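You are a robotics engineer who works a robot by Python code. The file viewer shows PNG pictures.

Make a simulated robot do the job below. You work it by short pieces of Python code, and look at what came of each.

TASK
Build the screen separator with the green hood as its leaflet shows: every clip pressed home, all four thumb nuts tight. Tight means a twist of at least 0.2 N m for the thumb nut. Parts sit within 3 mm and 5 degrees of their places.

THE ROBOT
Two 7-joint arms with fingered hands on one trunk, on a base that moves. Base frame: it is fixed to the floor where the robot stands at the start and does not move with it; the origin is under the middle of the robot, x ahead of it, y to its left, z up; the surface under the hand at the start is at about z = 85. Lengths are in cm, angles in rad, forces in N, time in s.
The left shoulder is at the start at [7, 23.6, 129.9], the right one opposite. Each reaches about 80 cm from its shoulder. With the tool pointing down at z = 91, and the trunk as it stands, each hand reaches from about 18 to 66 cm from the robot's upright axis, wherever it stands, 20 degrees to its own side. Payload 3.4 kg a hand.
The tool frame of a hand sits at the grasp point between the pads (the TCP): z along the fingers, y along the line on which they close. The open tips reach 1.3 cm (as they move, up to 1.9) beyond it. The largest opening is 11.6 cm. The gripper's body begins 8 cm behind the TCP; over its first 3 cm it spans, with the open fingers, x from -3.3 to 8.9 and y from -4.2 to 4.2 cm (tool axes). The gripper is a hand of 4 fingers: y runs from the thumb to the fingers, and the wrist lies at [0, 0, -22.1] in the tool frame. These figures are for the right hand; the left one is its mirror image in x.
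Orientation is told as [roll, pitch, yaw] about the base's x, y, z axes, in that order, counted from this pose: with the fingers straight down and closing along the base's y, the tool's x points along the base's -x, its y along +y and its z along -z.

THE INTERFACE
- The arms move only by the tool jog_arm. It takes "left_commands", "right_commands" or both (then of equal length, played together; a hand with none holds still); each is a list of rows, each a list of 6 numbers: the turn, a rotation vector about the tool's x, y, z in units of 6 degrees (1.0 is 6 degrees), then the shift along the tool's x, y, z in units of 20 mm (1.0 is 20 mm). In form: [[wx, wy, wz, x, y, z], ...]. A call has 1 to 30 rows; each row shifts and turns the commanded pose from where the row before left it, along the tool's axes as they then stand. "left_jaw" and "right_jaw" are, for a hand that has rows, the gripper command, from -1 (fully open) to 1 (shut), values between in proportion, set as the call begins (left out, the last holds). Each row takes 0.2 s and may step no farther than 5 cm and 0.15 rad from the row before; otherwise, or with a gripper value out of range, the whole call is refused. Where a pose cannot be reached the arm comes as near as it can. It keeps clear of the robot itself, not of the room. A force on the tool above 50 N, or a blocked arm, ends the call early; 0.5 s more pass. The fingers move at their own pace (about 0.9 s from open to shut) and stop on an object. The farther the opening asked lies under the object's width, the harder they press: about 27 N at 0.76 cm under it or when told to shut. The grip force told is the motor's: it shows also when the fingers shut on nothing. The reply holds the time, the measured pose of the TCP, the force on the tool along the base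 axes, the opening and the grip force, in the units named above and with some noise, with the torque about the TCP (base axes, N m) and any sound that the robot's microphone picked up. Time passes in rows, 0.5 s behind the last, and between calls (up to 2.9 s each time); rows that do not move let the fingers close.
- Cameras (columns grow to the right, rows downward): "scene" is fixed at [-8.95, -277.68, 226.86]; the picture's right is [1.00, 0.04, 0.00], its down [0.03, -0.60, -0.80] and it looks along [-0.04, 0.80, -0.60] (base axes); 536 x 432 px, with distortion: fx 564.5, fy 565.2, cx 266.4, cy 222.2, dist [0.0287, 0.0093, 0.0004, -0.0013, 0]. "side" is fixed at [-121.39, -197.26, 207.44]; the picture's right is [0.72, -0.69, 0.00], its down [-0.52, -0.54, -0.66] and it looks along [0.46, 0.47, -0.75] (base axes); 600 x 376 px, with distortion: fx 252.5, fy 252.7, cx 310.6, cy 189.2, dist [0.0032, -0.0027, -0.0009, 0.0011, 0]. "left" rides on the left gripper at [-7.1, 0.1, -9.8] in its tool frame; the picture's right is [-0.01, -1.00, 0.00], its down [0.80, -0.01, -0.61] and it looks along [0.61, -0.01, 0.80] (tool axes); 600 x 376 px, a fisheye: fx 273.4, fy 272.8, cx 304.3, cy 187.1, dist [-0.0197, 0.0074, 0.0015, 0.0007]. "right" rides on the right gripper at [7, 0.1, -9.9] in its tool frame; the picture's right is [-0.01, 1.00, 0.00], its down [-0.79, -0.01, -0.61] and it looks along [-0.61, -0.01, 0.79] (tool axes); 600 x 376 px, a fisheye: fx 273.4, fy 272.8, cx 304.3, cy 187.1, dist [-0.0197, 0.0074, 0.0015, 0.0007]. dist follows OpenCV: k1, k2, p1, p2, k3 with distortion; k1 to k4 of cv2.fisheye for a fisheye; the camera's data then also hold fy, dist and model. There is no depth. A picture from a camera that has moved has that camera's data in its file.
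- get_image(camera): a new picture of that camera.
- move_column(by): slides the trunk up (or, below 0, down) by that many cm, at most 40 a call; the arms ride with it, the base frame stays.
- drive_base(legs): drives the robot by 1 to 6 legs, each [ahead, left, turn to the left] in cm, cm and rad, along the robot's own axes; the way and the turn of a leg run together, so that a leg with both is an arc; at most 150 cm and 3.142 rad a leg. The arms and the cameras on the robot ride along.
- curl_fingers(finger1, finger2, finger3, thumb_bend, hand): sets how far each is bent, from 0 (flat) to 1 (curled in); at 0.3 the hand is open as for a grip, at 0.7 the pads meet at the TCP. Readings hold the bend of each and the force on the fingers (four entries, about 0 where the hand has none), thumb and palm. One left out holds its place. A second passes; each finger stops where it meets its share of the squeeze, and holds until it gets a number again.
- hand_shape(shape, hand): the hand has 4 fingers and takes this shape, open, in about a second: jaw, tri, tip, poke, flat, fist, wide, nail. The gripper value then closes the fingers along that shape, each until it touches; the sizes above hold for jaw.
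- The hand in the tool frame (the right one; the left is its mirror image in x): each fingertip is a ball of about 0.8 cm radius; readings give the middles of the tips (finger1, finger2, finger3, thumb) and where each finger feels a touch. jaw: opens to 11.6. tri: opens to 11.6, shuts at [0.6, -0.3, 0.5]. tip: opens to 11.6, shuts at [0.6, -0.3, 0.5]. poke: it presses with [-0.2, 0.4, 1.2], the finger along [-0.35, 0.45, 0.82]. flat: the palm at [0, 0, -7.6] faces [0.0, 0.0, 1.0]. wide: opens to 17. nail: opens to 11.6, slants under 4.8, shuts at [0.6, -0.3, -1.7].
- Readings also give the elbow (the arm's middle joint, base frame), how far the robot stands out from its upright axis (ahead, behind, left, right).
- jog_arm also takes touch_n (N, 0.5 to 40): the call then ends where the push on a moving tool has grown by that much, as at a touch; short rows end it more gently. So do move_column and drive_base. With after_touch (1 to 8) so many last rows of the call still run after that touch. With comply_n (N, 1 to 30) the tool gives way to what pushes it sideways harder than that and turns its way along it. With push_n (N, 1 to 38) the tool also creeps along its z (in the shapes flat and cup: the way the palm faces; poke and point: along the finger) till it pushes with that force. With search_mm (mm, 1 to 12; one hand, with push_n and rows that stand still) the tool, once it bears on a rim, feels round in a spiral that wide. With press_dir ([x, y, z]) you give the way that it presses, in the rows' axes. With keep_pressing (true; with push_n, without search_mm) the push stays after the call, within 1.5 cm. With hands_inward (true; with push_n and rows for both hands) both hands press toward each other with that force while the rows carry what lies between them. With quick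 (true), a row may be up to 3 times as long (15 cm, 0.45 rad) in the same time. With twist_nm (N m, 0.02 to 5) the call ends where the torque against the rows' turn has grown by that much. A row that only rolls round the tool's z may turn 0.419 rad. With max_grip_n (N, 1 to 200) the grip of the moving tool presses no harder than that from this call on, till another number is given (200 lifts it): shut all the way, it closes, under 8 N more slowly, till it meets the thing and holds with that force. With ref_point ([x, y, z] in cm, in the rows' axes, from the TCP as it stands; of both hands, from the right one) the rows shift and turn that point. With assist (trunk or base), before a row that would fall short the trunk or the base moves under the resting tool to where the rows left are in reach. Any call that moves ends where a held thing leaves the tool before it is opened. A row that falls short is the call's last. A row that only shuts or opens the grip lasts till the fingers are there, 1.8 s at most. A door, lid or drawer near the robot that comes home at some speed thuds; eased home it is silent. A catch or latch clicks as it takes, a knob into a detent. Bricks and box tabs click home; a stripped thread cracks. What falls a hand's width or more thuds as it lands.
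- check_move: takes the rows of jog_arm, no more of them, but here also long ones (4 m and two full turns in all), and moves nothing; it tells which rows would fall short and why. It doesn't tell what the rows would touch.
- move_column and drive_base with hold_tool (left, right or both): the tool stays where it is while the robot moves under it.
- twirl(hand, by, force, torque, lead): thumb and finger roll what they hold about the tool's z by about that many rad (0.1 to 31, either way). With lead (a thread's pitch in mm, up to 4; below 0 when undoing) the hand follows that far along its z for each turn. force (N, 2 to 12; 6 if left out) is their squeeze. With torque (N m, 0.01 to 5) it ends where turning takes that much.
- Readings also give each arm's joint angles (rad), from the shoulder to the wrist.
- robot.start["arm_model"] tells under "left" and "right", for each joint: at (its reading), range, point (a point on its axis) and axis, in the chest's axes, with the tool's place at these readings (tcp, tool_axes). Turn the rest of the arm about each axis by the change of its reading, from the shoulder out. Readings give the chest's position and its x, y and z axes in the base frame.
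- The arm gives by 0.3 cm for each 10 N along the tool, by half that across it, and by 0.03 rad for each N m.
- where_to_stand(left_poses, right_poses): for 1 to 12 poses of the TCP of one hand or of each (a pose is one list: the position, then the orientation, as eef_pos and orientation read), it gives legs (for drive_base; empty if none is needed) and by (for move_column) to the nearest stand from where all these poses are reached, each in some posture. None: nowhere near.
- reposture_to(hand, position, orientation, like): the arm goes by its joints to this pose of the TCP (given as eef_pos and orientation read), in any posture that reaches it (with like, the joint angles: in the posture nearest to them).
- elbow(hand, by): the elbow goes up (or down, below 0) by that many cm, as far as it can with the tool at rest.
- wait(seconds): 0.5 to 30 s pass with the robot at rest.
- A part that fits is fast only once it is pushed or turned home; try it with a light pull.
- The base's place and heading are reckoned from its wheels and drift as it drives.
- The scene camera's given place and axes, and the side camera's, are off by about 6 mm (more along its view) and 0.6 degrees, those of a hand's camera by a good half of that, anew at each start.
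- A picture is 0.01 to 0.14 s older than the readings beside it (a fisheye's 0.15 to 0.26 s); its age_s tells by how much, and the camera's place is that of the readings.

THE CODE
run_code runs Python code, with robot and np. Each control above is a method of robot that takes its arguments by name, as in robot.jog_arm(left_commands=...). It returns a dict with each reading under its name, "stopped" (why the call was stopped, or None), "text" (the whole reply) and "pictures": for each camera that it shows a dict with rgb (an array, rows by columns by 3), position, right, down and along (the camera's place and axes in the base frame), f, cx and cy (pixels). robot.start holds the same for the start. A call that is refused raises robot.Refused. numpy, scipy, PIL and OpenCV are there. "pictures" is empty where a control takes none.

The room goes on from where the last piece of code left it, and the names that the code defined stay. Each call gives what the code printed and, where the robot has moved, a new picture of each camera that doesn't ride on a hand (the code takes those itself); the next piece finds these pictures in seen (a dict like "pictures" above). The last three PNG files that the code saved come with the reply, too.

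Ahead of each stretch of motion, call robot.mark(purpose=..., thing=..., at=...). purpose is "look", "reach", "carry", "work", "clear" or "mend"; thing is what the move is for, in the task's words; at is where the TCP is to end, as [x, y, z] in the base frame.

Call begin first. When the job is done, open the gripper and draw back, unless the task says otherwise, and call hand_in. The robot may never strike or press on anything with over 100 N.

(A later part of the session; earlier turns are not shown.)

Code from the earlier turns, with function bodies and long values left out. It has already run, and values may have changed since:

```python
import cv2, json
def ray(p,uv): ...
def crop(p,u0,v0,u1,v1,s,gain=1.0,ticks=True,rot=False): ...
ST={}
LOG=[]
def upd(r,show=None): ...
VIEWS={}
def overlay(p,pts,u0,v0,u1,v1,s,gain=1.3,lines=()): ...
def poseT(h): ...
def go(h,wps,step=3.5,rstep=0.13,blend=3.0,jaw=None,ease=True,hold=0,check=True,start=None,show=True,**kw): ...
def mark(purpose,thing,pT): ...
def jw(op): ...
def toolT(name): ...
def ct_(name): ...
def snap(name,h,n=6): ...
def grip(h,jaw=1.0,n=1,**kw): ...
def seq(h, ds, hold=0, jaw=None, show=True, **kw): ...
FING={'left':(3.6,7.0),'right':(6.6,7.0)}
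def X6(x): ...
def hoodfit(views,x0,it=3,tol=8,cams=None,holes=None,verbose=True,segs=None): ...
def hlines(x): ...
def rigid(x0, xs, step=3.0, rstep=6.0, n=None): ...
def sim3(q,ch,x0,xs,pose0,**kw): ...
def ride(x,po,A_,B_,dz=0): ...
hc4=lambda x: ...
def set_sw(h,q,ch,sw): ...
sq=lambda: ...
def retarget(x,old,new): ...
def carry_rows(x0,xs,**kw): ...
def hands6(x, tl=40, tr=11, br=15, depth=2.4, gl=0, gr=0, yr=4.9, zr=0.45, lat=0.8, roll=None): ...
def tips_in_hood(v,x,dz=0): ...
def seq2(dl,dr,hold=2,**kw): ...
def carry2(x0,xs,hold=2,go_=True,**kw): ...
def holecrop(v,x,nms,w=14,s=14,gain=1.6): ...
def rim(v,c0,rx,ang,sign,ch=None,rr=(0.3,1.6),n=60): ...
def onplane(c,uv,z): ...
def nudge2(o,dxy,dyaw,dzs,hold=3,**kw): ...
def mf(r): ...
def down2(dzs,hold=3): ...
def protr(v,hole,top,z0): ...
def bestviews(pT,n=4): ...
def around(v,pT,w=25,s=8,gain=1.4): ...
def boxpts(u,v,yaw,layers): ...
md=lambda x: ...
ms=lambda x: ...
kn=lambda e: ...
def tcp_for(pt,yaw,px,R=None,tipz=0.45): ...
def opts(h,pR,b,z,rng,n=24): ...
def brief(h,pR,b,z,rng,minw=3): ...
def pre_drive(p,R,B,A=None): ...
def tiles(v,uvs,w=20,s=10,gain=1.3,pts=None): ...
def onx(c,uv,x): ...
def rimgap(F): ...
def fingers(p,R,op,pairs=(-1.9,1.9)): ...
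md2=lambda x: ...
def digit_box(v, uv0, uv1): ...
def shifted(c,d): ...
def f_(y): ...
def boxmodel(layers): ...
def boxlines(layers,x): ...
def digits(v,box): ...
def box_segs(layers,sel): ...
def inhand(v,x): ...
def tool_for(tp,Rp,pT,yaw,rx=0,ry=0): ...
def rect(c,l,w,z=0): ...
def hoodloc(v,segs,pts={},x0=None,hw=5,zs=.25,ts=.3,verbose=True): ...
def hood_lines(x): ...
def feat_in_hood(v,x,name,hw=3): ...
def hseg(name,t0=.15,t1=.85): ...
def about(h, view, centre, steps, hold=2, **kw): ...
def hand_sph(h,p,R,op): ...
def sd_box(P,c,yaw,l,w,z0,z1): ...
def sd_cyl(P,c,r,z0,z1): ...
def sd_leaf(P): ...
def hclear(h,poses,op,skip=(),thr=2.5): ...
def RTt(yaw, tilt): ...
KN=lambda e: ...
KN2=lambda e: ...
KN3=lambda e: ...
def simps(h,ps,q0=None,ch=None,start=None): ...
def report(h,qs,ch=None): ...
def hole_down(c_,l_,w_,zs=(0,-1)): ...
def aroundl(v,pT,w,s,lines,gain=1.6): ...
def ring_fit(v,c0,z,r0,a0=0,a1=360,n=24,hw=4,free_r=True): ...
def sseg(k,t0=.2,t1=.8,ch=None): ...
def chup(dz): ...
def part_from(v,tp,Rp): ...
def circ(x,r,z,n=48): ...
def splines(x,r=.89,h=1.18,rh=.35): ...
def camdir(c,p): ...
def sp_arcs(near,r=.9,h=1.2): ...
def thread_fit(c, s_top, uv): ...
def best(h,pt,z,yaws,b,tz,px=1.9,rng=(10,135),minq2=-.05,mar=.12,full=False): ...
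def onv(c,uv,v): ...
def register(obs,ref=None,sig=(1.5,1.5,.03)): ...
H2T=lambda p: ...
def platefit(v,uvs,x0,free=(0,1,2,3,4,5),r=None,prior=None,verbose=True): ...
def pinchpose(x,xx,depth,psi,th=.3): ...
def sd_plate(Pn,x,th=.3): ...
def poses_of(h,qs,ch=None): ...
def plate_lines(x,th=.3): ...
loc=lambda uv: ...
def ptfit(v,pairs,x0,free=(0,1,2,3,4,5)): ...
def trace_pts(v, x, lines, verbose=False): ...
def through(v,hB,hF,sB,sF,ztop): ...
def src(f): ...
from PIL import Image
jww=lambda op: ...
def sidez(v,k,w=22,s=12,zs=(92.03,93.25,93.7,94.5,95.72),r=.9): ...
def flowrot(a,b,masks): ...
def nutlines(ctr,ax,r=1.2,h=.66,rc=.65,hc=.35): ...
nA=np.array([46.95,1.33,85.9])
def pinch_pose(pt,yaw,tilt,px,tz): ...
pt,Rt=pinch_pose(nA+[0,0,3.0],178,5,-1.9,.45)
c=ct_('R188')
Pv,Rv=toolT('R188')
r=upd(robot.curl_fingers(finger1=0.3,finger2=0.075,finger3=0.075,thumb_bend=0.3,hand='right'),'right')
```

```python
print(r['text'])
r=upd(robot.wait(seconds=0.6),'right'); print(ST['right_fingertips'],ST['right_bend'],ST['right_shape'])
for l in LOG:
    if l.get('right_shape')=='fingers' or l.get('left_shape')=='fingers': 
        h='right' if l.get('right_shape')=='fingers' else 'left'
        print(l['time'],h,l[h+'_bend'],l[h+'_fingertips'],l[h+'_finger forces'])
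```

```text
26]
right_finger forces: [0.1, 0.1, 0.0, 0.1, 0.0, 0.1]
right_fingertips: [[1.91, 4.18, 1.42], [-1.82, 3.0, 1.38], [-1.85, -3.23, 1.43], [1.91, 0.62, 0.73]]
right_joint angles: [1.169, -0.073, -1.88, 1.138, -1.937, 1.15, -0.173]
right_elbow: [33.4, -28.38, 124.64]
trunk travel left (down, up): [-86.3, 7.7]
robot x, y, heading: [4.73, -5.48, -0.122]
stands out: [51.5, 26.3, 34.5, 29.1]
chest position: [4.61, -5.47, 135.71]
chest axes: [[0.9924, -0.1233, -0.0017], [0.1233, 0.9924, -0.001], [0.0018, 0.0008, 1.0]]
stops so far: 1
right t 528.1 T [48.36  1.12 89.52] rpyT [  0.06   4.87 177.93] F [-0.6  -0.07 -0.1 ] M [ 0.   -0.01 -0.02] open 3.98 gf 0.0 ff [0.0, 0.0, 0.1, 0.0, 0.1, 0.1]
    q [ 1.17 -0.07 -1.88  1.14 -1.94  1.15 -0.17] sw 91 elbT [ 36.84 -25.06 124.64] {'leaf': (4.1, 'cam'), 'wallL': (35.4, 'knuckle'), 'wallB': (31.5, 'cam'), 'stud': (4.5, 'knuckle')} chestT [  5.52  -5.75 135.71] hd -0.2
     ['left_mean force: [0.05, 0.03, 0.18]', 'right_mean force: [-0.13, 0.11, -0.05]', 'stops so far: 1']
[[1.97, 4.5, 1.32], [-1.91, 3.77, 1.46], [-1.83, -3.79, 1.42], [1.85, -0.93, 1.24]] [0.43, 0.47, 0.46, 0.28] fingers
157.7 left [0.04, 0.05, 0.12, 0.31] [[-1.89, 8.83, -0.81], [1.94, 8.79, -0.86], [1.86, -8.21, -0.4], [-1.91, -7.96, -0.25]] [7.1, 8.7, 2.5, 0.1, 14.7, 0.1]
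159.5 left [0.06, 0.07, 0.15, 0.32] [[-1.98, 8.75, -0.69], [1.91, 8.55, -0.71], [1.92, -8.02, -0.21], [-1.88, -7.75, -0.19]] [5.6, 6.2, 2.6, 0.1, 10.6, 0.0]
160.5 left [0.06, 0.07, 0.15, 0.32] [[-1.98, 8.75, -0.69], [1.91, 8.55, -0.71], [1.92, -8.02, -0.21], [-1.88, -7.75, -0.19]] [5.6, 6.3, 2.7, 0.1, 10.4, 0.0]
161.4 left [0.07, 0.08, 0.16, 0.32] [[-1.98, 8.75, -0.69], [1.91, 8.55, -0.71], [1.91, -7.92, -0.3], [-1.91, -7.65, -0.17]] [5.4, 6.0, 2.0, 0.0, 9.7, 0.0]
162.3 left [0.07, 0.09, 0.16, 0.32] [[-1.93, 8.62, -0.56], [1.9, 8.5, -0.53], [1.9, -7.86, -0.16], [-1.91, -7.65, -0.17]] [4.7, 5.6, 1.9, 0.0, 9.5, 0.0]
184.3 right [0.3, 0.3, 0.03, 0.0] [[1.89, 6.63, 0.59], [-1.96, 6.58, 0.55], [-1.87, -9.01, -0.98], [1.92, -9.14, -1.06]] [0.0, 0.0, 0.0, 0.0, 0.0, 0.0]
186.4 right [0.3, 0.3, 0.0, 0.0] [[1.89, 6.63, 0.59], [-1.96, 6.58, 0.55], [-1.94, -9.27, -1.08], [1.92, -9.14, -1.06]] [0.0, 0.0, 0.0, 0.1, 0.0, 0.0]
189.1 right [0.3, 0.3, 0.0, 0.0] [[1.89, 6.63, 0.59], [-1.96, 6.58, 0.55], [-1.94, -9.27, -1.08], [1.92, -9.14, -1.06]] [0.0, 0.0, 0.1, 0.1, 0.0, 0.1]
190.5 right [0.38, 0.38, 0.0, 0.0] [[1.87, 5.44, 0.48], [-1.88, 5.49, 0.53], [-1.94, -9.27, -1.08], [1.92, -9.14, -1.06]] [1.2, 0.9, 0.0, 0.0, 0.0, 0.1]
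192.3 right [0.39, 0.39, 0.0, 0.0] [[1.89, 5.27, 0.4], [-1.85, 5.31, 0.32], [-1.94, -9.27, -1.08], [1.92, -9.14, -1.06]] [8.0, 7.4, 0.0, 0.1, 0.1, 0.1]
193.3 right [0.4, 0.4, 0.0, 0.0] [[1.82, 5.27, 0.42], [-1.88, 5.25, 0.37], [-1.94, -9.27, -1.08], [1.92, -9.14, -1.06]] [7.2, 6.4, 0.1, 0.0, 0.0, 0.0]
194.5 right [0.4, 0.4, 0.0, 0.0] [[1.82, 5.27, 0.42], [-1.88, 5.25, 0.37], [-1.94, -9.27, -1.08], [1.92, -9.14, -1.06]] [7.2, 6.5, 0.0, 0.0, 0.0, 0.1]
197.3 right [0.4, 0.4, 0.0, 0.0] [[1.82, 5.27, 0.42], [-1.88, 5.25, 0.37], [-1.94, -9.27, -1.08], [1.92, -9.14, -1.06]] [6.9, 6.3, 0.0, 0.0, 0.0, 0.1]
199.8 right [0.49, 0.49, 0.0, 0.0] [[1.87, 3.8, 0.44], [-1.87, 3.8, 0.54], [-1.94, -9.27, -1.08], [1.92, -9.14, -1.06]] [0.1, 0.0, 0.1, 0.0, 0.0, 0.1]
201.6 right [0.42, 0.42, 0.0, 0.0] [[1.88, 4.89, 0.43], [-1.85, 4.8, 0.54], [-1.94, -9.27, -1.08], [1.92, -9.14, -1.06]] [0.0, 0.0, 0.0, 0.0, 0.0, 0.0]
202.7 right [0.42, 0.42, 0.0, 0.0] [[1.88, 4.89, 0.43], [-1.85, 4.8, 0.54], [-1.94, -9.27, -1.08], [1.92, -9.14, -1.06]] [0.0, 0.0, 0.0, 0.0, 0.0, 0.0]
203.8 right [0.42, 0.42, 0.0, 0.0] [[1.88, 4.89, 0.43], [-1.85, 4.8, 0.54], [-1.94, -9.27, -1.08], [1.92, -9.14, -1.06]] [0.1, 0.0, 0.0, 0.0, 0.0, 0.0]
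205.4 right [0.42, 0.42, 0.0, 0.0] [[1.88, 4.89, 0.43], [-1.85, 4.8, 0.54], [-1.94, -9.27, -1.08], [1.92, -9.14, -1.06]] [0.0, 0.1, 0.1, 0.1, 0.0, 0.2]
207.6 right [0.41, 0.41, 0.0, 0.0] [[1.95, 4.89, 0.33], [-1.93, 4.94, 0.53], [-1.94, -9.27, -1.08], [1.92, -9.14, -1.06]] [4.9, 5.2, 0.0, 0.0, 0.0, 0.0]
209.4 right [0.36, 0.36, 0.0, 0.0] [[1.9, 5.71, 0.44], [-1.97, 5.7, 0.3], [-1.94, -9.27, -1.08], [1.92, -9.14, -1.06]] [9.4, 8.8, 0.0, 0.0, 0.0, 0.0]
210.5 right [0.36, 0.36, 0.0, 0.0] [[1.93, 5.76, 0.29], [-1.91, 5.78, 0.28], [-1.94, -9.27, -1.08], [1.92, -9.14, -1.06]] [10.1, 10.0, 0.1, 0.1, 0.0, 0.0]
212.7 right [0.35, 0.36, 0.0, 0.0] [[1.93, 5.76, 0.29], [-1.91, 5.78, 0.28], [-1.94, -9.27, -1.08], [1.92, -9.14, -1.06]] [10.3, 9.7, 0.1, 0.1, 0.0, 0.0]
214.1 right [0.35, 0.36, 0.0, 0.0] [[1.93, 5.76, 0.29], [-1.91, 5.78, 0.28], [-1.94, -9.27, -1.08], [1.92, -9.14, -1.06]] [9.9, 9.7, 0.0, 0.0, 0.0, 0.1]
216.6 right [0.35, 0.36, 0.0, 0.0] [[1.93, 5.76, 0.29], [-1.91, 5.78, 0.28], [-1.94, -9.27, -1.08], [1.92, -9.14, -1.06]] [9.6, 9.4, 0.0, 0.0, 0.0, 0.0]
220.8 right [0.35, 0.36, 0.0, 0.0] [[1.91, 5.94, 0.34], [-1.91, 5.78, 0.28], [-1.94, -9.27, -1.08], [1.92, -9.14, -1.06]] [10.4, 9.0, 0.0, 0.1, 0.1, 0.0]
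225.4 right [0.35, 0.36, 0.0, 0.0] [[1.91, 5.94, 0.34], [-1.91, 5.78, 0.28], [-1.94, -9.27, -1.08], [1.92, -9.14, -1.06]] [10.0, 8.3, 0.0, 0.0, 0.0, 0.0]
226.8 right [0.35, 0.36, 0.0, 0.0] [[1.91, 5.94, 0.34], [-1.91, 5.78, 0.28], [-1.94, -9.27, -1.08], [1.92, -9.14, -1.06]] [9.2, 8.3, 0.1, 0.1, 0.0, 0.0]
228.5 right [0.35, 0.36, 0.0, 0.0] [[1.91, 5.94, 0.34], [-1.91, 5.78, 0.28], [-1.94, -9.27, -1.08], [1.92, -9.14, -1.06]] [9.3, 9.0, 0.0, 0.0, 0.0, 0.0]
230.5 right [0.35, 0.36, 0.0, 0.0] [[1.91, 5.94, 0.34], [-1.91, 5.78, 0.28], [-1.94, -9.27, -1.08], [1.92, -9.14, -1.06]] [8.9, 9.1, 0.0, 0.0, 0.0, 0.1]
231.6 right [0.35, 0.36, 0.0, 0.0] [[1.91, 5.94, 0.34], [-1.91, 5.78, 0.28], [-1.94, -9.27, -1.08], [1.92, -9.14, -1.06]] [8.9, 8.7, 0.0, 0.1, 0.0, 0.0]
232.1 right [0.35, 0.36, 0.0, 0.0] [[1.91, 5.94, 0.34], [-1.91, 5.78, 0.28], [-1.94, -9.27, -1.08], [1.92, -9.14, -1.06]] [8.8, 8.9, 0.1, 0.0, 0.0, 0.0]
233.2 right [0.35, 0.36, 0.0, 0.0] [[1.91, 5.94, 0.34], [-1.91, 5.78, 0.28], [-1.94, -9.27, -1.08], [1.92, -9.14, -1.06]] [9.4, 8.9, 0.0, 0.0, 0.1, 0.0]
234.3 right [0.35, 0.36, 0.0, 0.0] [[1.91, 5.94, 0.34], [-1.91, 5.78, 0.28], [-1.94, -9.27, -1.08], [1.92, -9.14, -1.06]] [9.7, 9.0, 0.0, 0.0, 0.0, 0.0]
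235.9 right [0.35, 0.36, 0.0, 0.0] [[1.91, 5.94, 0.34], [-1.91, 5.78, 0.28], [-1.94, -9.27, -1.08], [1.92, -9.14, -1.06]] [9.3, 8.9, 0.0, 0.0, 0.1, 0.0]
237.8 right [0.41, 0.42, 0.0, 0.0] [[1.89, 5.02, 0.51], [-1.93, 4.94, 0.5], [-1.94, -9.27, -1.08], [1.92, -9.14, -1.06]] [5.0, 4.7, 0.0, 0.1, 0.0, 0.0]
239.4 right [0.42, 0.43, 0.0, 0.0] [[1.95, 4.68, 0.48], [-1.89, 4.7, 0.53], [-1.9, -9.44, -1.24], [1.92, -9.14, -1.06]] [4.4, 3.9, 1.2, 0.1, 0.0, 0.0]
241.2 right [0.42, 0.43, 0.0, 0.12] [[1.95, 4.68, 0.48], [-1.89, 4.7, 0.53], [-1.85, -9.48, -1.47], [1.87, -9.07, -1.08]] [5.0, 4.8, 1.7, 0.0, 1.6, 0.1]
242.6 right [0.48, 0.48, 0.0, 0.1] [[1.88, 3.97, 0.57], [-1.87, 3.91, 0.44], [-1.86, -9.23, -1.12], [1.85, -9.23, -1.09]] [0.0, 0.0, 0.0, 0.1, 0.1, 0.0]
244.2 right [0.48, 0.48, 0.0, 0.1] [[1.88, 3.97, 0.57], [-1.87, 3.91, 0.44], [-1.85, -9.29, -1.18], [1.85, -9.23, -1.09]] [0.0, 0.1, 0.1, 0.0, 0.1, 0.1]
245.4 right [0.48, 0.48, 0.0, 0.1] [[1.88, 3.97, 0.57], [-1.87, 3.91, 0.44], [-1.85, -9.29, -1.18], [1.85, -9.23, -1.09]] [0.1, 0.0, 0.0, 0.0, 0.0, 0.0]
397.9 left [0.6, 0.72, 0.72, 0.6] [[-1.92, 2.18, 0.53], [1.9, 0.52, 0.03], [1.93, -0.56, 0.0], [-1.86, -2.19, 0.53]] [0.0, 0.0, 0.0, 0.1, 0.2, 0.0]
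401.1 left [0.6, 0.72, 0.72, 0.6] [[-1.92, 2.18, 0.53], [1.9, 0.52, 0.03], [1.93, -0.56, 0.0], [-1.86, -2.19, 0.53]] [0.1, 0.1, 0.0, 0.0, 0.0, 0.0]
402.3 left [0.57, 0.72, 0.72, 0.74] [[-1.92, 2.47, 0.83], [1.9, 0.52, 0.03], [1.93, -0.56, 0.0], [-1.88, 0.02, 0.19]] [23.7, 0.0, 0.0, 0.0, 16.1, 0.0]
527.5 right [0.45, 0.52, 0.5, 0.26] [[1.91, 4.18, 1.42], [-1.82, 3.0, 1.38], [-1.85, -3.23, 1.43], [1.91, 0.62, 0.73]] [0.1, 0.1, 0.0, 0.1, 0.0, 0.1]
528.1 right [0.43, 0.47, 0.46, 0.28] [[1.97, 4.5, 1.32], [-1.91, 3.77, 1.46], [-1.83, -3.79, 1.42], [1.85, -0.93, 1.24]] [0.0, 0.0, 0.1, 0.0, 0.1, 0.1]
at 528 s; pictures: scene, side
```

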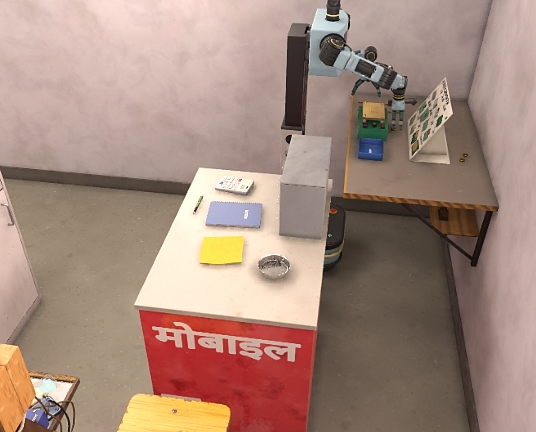

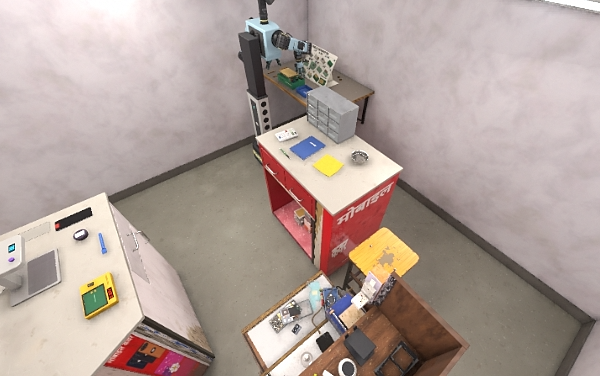

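```python
c=ct_('R188')
for z in (85.6,85.95): print(z,onplane(c,(300.5,175.3),z),onplane(c,(300.5,171.5),z))
nA=onplane(c,(300.5,175.3),85.95); print(nA)
Pv,Rv=toolT('R190'); P,R=poseT('right')
pt,Rt=pinch_pose(np.r_[nA[:2],88.0],163,5,-1.9,.45)
print(pt)
FING['right']=(2.3,5.9)
print(hclear('right',[(pt,Rt),(pt-[0,0,2.2],Rt)],3.5,skip=('nutA',)))
go('right',[(pt+P-Pv,Rt)],step=1.5,jaw=jw(3.5),hold=3); print(ST['right_fingertips'],ST['right_shape'])
snap('R191','right')
Image.fromarray(crop(VIEWS['R191']['p'],0,0,600,376,2,1.3)).save('/tmp/a.png')
```

```text
85.6 [46.79  1.45 85.6 ] [47.05  1.44 85.6 ]
85.95 [46.99  1.44 85.95] [47.24  1.43 85.95]
[46.99  1.44 85.95]
[48.76  0.9  88.61]
{'leaf': 1.71, 'table': -0.08, 'hood': 0.96}
right t 529.7 T [48.62  0.88 88.6 ] rpyT [  0.11   5.21 163.26] F [-0.09 -0.11 -1.  ] M [0.02 0.   0.01] open 0.0 gf 0.0 ff [0.0, 0.0, 0.0, 0.1, 0.0, 0.1]
    q [ 1.14 -0.1  -1.87  1.07 -1.96  1.16  0.05] sw 92 elbT [ 36.25 -24.45 123.57] {'leaf': (3.2, 'tip'), 'wallL': (35.4, 'knuckle'), 'wallB': (31.5, 'cam'), 'stud': (3.9, 'knuckle')} chestT [  5.51  -5.74 135.71] hd -0.2
     ['left_mean force: [-0.1, 0.5, -0.17]', 'right_mean force: [0.03, -0.2, -0.17]', "right joints allow a turn about the tool's z of: [3.316, -2.967]", 'stops so far: 1']
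[[2.0, 3.24, 1.48], [-1.9, 1.09, 1.42], [-1.92, -1.19, 1.43], [1.92, 2.1, 0.2]] flat
at 530 s; pictures: scene, side, a.png
```

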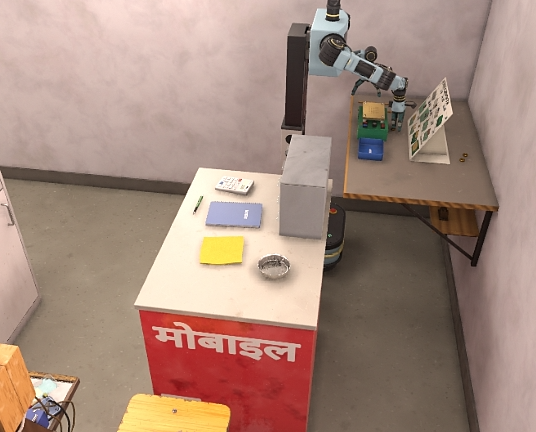

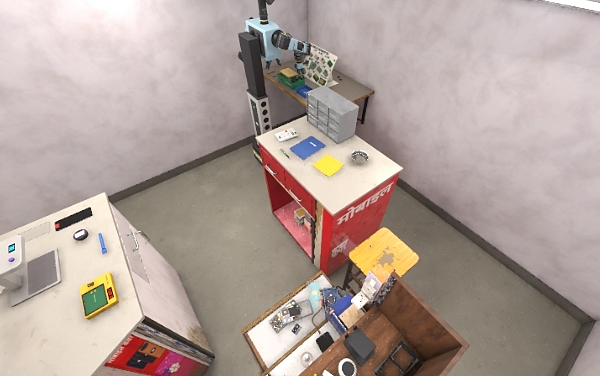

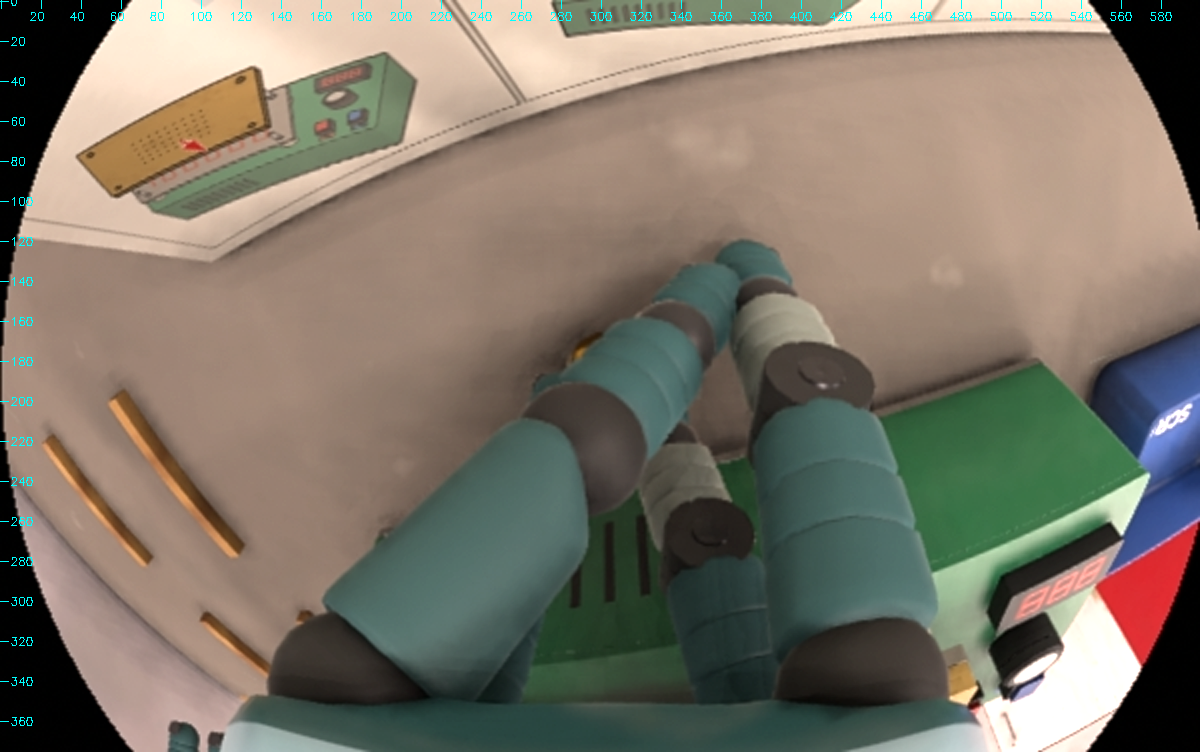

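```python
r=upd(robot.hand_shape(shape='jaw',hand='right'),None)
r=seq('right',[[0,0,-.3],[0,0,-.4],[0,0,-.4],[0,0,-.3],[0,0,-.2]],jaw=jw(3.5),hold=1); print(ST['right_fingertips'],ST['right_shape'])
snap('R192','right')
c=ct_('R192'); Pv,Rv=toolT('R192'); print(Pv)
im=overlay(c,{str(i):Pv+Rv@np.array(t) for i,t in enumerate(ST['right_fingertips'])},210,120,400,260,6,1.5)
Image.fromarray(im).save('/tmp/a.png')
```

```text
right t 532.4 T [48.65  0.89 86.97] rpyT [  0.11   5.21 163.31] F [ 0.01 -0.1  -0.2 ] M [ 0.04 -0.01 -0.03] open 3.41 gf 0.1 ff [0.0, 0.0, 0.1, 0.0, 0.0, 0.0]
    q [ 1.1  -0.12 -1.88  1.01 -1.97  1.13  0.03] sw 92 elbT [ 35.98 -23.6  122.91] {'leaf': (2.4, 'tip'), 'wallL': (35.3, 'knuckle'), 'wallB': (31.4, 'cam'), 'stud': (3.9, 'knuckle')} chestT [  5.51  -5.74 135.71] hd -0.2
     ["right joints allow a turn about the tool's z of: [3.316, -2.967]", 'stops so far: 1']
[[1.87, 2.64, 0.4], [-1.94, 2.57, 0.53], [-1.91, -2.64, 0.54], [1.84, -2.38, 0.52]] jaw
[48.67  0.93 86.99]
at 532 s; pictures: scene, side, a.png
```

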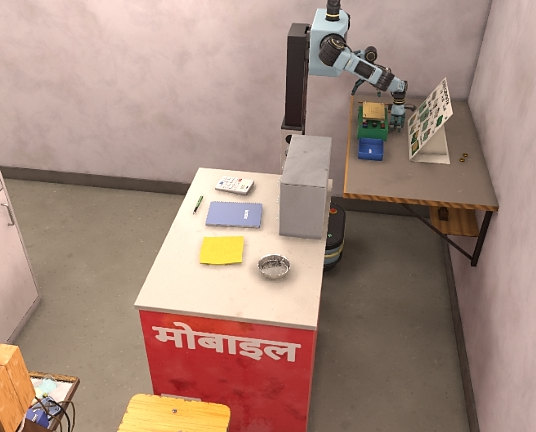

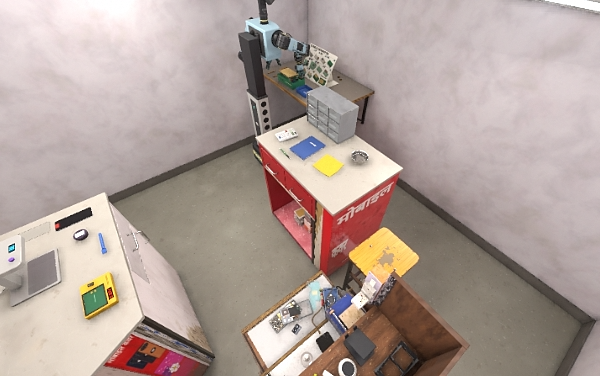

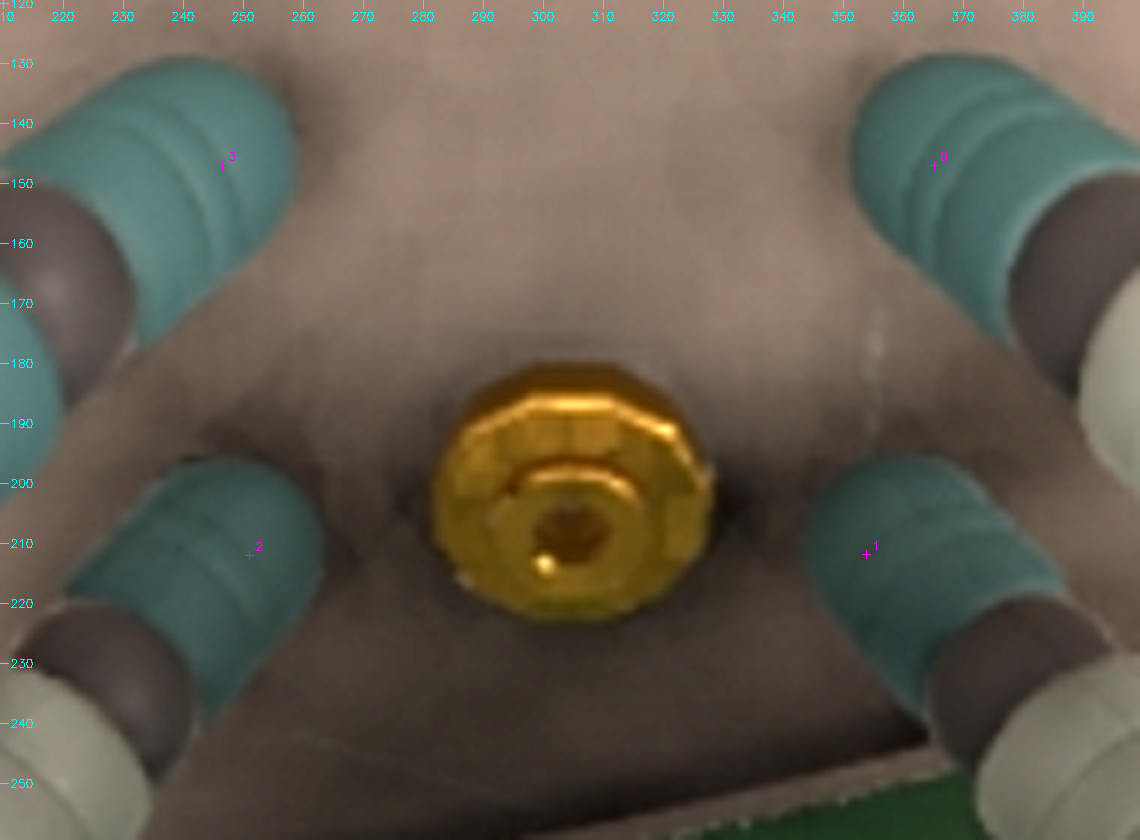

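```python
for z in (85.85,85.95,86.05):
    p_=onplane(c,(305,208.3),z); print(z,p_,Rv.T@(p_-Pv),'af',np.linalg.norm(onplane(c,(281.7,204),z-.35)-onplane(c,(328.3,204),z-.35)))
p_=onplane(c,(305,208.3),85.95); pm=Pv+Rv@[-1.92,0,.53]; d=p_-pm; print(pm,d)
r=seq('right',[[d[0],d[1],-.2],[0,0,-.15],[0,0,-.12],[0,0,-.1],[0,0,-.1],[0,0,-.1],[0,0,-.1]],touch_n=6); print(ST['right_fingertips'])
snap('R193','right')
c=ct_('R193'); Pv,Rv=toolT('R193'); print(Pv,[(Pv+Rv@t).round(2) for t in ST['right_fingertips']])
im=overlay(c,{str(i):Pv+Rv@np.array(t) for i,t in enumerate(ST['right_fingertips'])},225,170,385,260,7.5,1.8)
Image.fromarray(im).save('/tmp/a.png')
```

```text
85.85 [46.78  1.4  85.85] [-2.04  0.09  0.96] af 2.4530180465144293
85.95 [46.85  1.38 85.95] [-1.96  0.09  0.87] af 2.4319783684904666
86.05 [46.93  1.35 86.05] [-1.87  0.09  0.78] af 2.4109386904665047
[46.89  1.46 86.29] [-0.03 -0.09 -0.34]
right t 534.2 T [48.52  0.8  86.53] rpyT [  0.     5.04 163.31] F [-0.47  0.55  2.  ] M [0.03 0.04 0.  ] open 3.41 gf 0.0 ff [0.0, 1.3, 0.9, 0.0, 0.0, 0.1]
    q [ 1.09 -0.13 -1.88  0.99 -1.97  1.12  0.02] sw 92 elbT [ 35.79 -23.52 122.32] {'leaf': (2.3, 'tip'), 'wallL': (35.4, 'knuckle'), 'wallB': (31.5, 'cam'), 'stud': (3.9, 'knuckle')} chestT [  5.49  -5.74 135.71] hd -0.2
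    STOPPED: stopped in row 7 (right hand): the force on the tool changed by as much as was asked; the commanded pose now lies on the row's line, as far along as the tool got
     ['right_touch: [-, [-2.34, 2.78, 1.43], [-2.3, -2.83, 1.36], -]', "right joints allow a turn about the tool's z of: [3.316, -2.967]", 'stops so far: 1', "stopped in row 7 (right hand): the force on the tool changed by as much as was asked; the commanded pose now lies on the row's line, as far along as the tool got"]
[[1.87, 2.64, 0.4], [-1.94, 2.57, 0.53], [-1.91, -2.64, 0.54], [1.93, -2.44, 0.6]]
[48.64  0.86 86.52] [array([49.69, -2.22, 86.29]), array([46.09, -1.06, 85.82]), array([47.62,  3.92, 85.81]), array([51.23,  2.62, 86.09])]
at 534 s; pictures: scene, side, a.png
```

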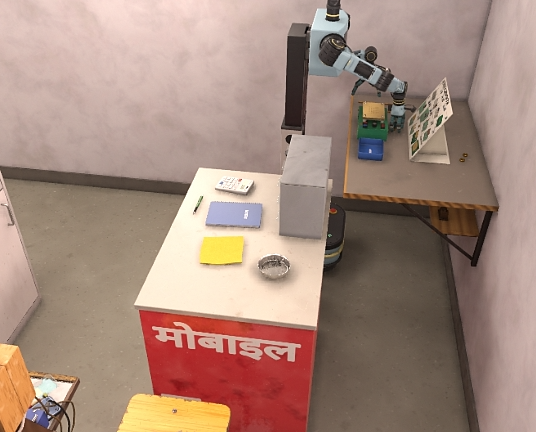

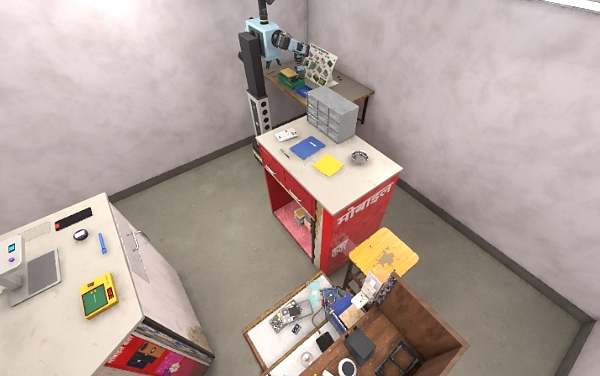

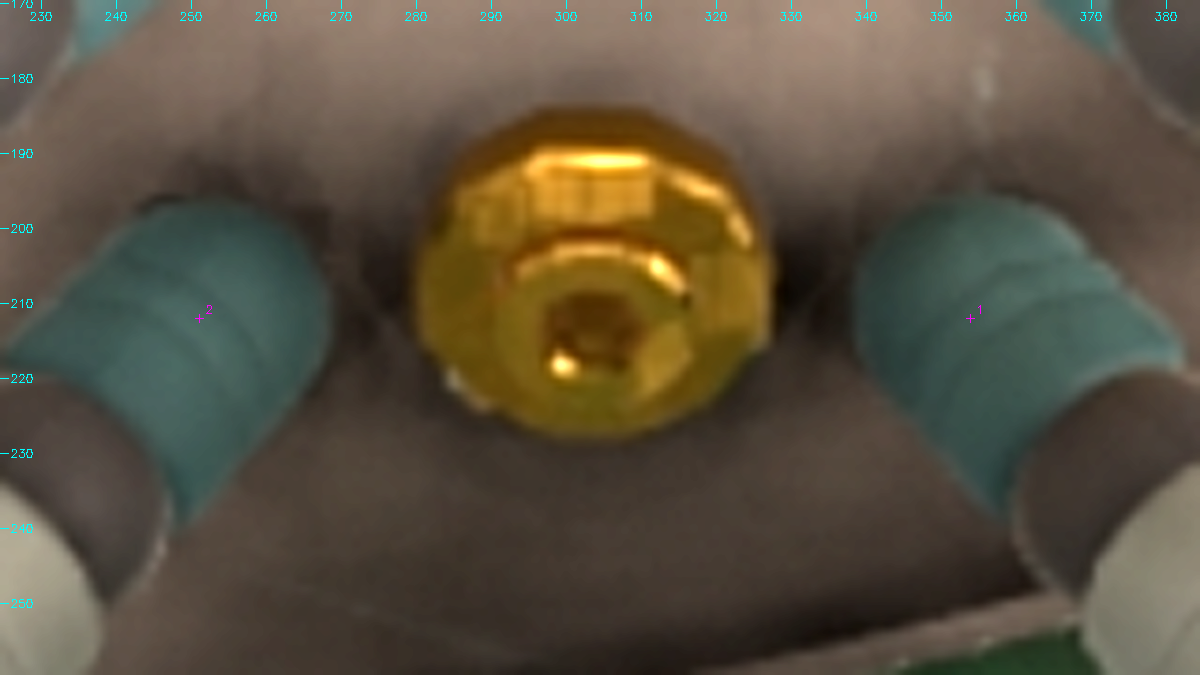

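```python
r=grip('right',1.0,n=3,max_grip_n=3,push_n=4)
snap('R194','right')
c=ct_('R194'); Pv,Rv=toolT('R194'); print(Pv,[(Pv+Rv@t).round(2) for t in ST['right_fingertips']])
im=overlay(c,{str(i):Pv+Rv@np.array(t) for i,t in enumerate(ST['right_fingertips'])},225,170,385,260,7.5,1.8)
Image.fromarray(im).save('/tmp/a.png')
```

```text
right t 536.1 T [48.52  0.76 86.55] rpyT [  0.     5.04 163.31] F [-0.16 -0.32  2.7 ] M [0.01 0.06 0.01] open 0.28 gf 2.6 ff [0.0, 4.3, 3.7, 0.0, 0.2, 0.0]
    q [ 1.09 -0.13 -1.88  0.99 -1.97  1.12  0.02] sw 92 elbT [ 35.79 -23.52 122.32] {'leaf': (2.3, 'tip'), 'wallL': (35.4, 'knuckle'), 'wallB': (31.4, 'cam'), 'stud': (3.9, 'knuckle')} chestT [  5.48  -5.76 135.71] hd -0.2
     ['left_mean force: [-0.19, 0.07, -0.12]', 'right_mean force: [-0.33, -0.84, 3.09]', 'right_touch: [-, [-1.95, 1.34, 0.74], [-2.01, -1.31, 0.89], -]', "right joints allow a turn about the tool's z of: [3.316, -2.967]", 'stops so far: 1']
    tips [[1.89, 0.91, 0.53], [-1.91, 1.73, 0.46], [-1.86, -1.8, 0.43], [1.95, -0.47, 0.43]]
[48.64  0.82 86.54] [array([50.22, -0.61, 86.18]), array([46.35, -0.3 , 85.91]), array([47.42,  3.06, 85.94]), array([50.67,  0.7 , 86.28])]
at 536 s; pictures: scene, side, a.png
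```

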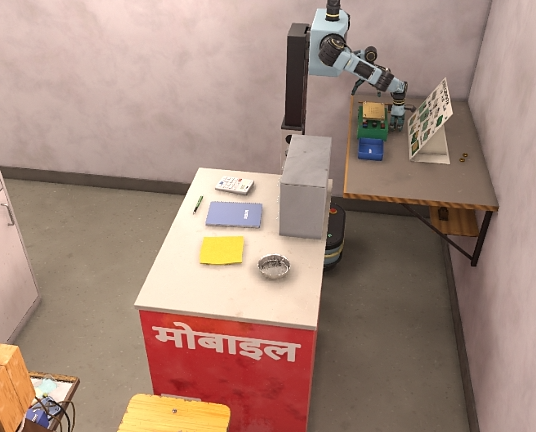

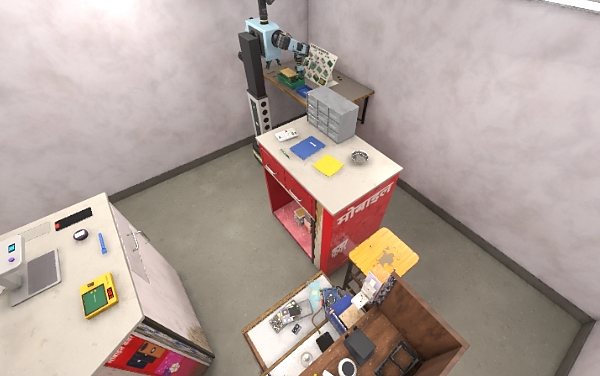

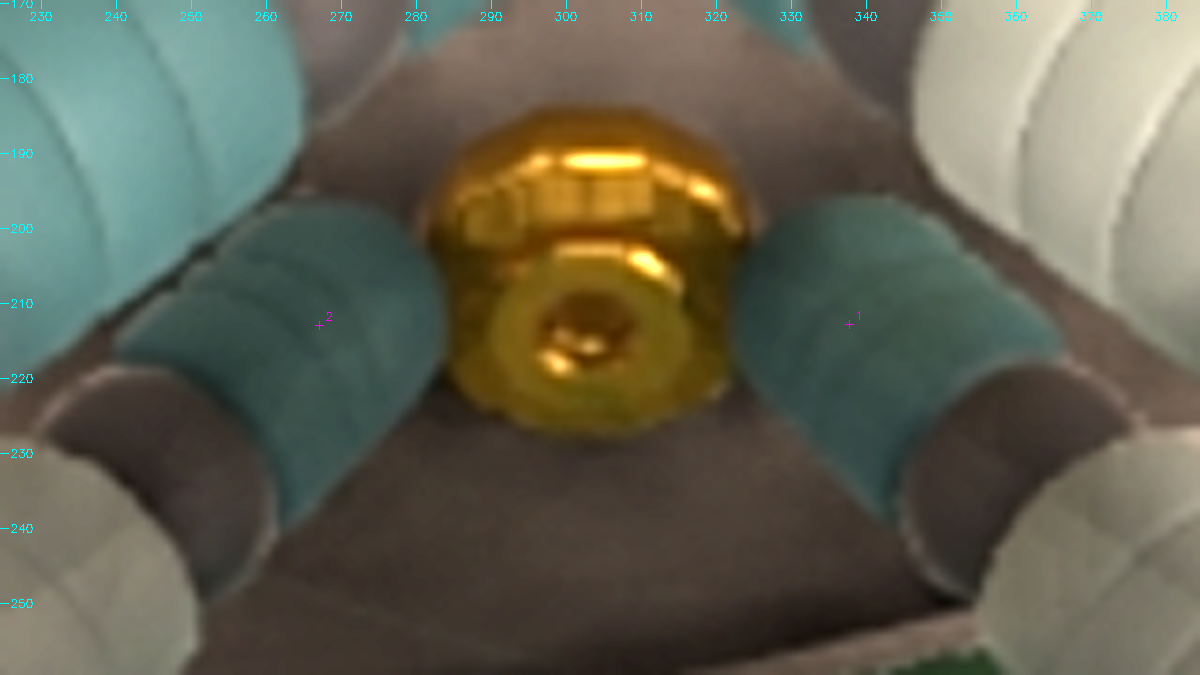

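```python
def nutcrop(v,box=(265,175,341,240),s=5,g=1.8): 
    im=crop(VIEWS[v]['p'],*box,s,g); cv2.putText(im,v,(im.shape[1]-60,im.shape[0]-8),0,0.6,(255,255,0),2); return im
r=seq('right',[[0,0,.35],[0,0,.35]]); print(ST['right_fingertips'])
snap('R195','right',3)
r=upd(robot.wait(seconds=1.0),'right'); print(ST['right_fingertips'])
snap('R196','right',3)
Image.fromarray(np.hstack([nutcrop(v) for v in ('R194','R195','R196')])).save('/tmp/a.png')
```

```text
right t 537.1 T [48.58  0.7  87.27] rpyT [  0.06   5.1  163.26] F [ 1.59  0.19 -0.3 ] M [-0.01 -0.   -0.05] open 0.11 gf 3.1 ff [0.0, 0.0, 0.0, 0.0, 0.0, 0.0]
    q [ 1.11 -0.12 -1.88  1.02 -1.97  1.13  0.04] sw 92 elbT [ 35.64 -23.89 122.97] {'leaf': (2.6, 'tip'), 'wallL': (35.3, 'knuckle'), 'wallB': (31.5, 'cam'), 'stud': (3.9, 'knuckle')} chestT [  5.52  -5.74 135.71] hd -0.2
     ["right joints allow a turn about the tool's z of: [3.316, -2.967]", 'stops so far: 1']
[[1.89, 0.91, 0.53], [-1.96, 1.15, 0.31], [-1.93, -1.2, 0.26], [1.95, -0.47, 0.43]]
right t 538.1 T [48.59  0.72 87.28] rpyT [  0.06   5.1  163.26] F [-1.41  0.03 -0.6 ] M [-0.02 -0.02  0.01] open 0.02 gf 2.8 ff [0.0, 0.0, 0.1, 0.0, 0.1, 0.1]
    q [ 1.11 -0.12 -1.88  1.02 -1.97  1.13  0.03] sw 92 elbT [ 35.64 -23.89 122.97] {'leaf': (2.5, 'tip'), 'wallL': (35.4, 'knuckle'), 'wallB': (31.4, 'cam'), 'stud': (3.9, 'knuckle')} chestT [  5.51  -5.74 135.71] hd -0.2
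     ['left_mean force: [0.38, 0.14, -0.18]', 'right_mean force: [0.13, 0.01, 0.35]', 'stops so far: 1']
[[1.89, 0.91, 0.53], [-1.96, 0.88, 0.28], [-1.88, -1.14, 0.25], [1.88, -0.57, 0.44]]
at 538 s; pictures: scene, side, a.png
```

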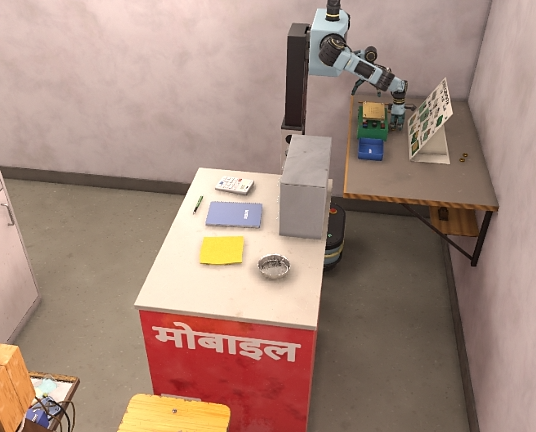

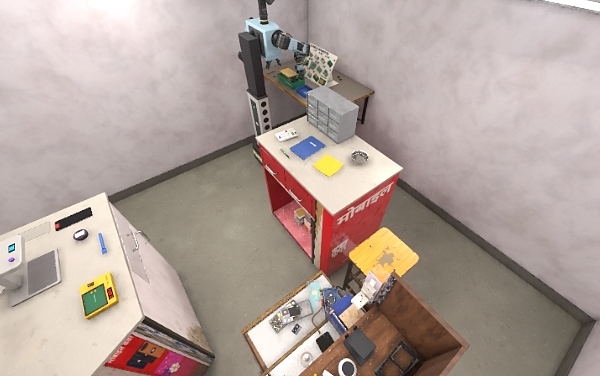

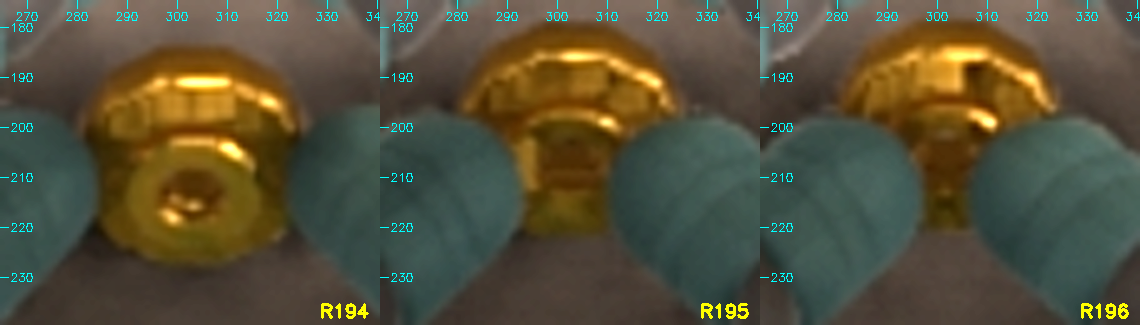

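```python
def onu(c,uv,u):
    d=ray(c,uv); return c['position']+d*(u-c['position'][0])/d[0]
Image.fromarray(crop(VIEWS['R178']['p'],262,225,345,300,10,2.5)).save('/tmp/a.png')
Image.fromarray(crop(VIEWS['R191']['p'],430,160,600,300,6,1.6)).save('/tmp/b.png')
for v,ys in (('R178',(253.5,260.5)),('R176',(193.5,199.5)),('R188',(223,228))):
    c_=ct_(v); print(v,[onu(c_,(300,y),42.85).round(2) for y in ys])
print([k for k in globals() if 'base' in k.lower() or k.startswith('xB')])
```

```text
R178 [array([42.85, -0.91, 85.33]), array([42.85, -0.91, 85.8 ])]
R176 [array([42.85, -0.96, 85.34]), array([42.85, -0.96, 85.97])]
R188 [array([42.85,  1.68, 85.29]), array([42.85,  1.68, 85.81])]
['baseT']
at 538 s; pictures: a.png, b.png
```

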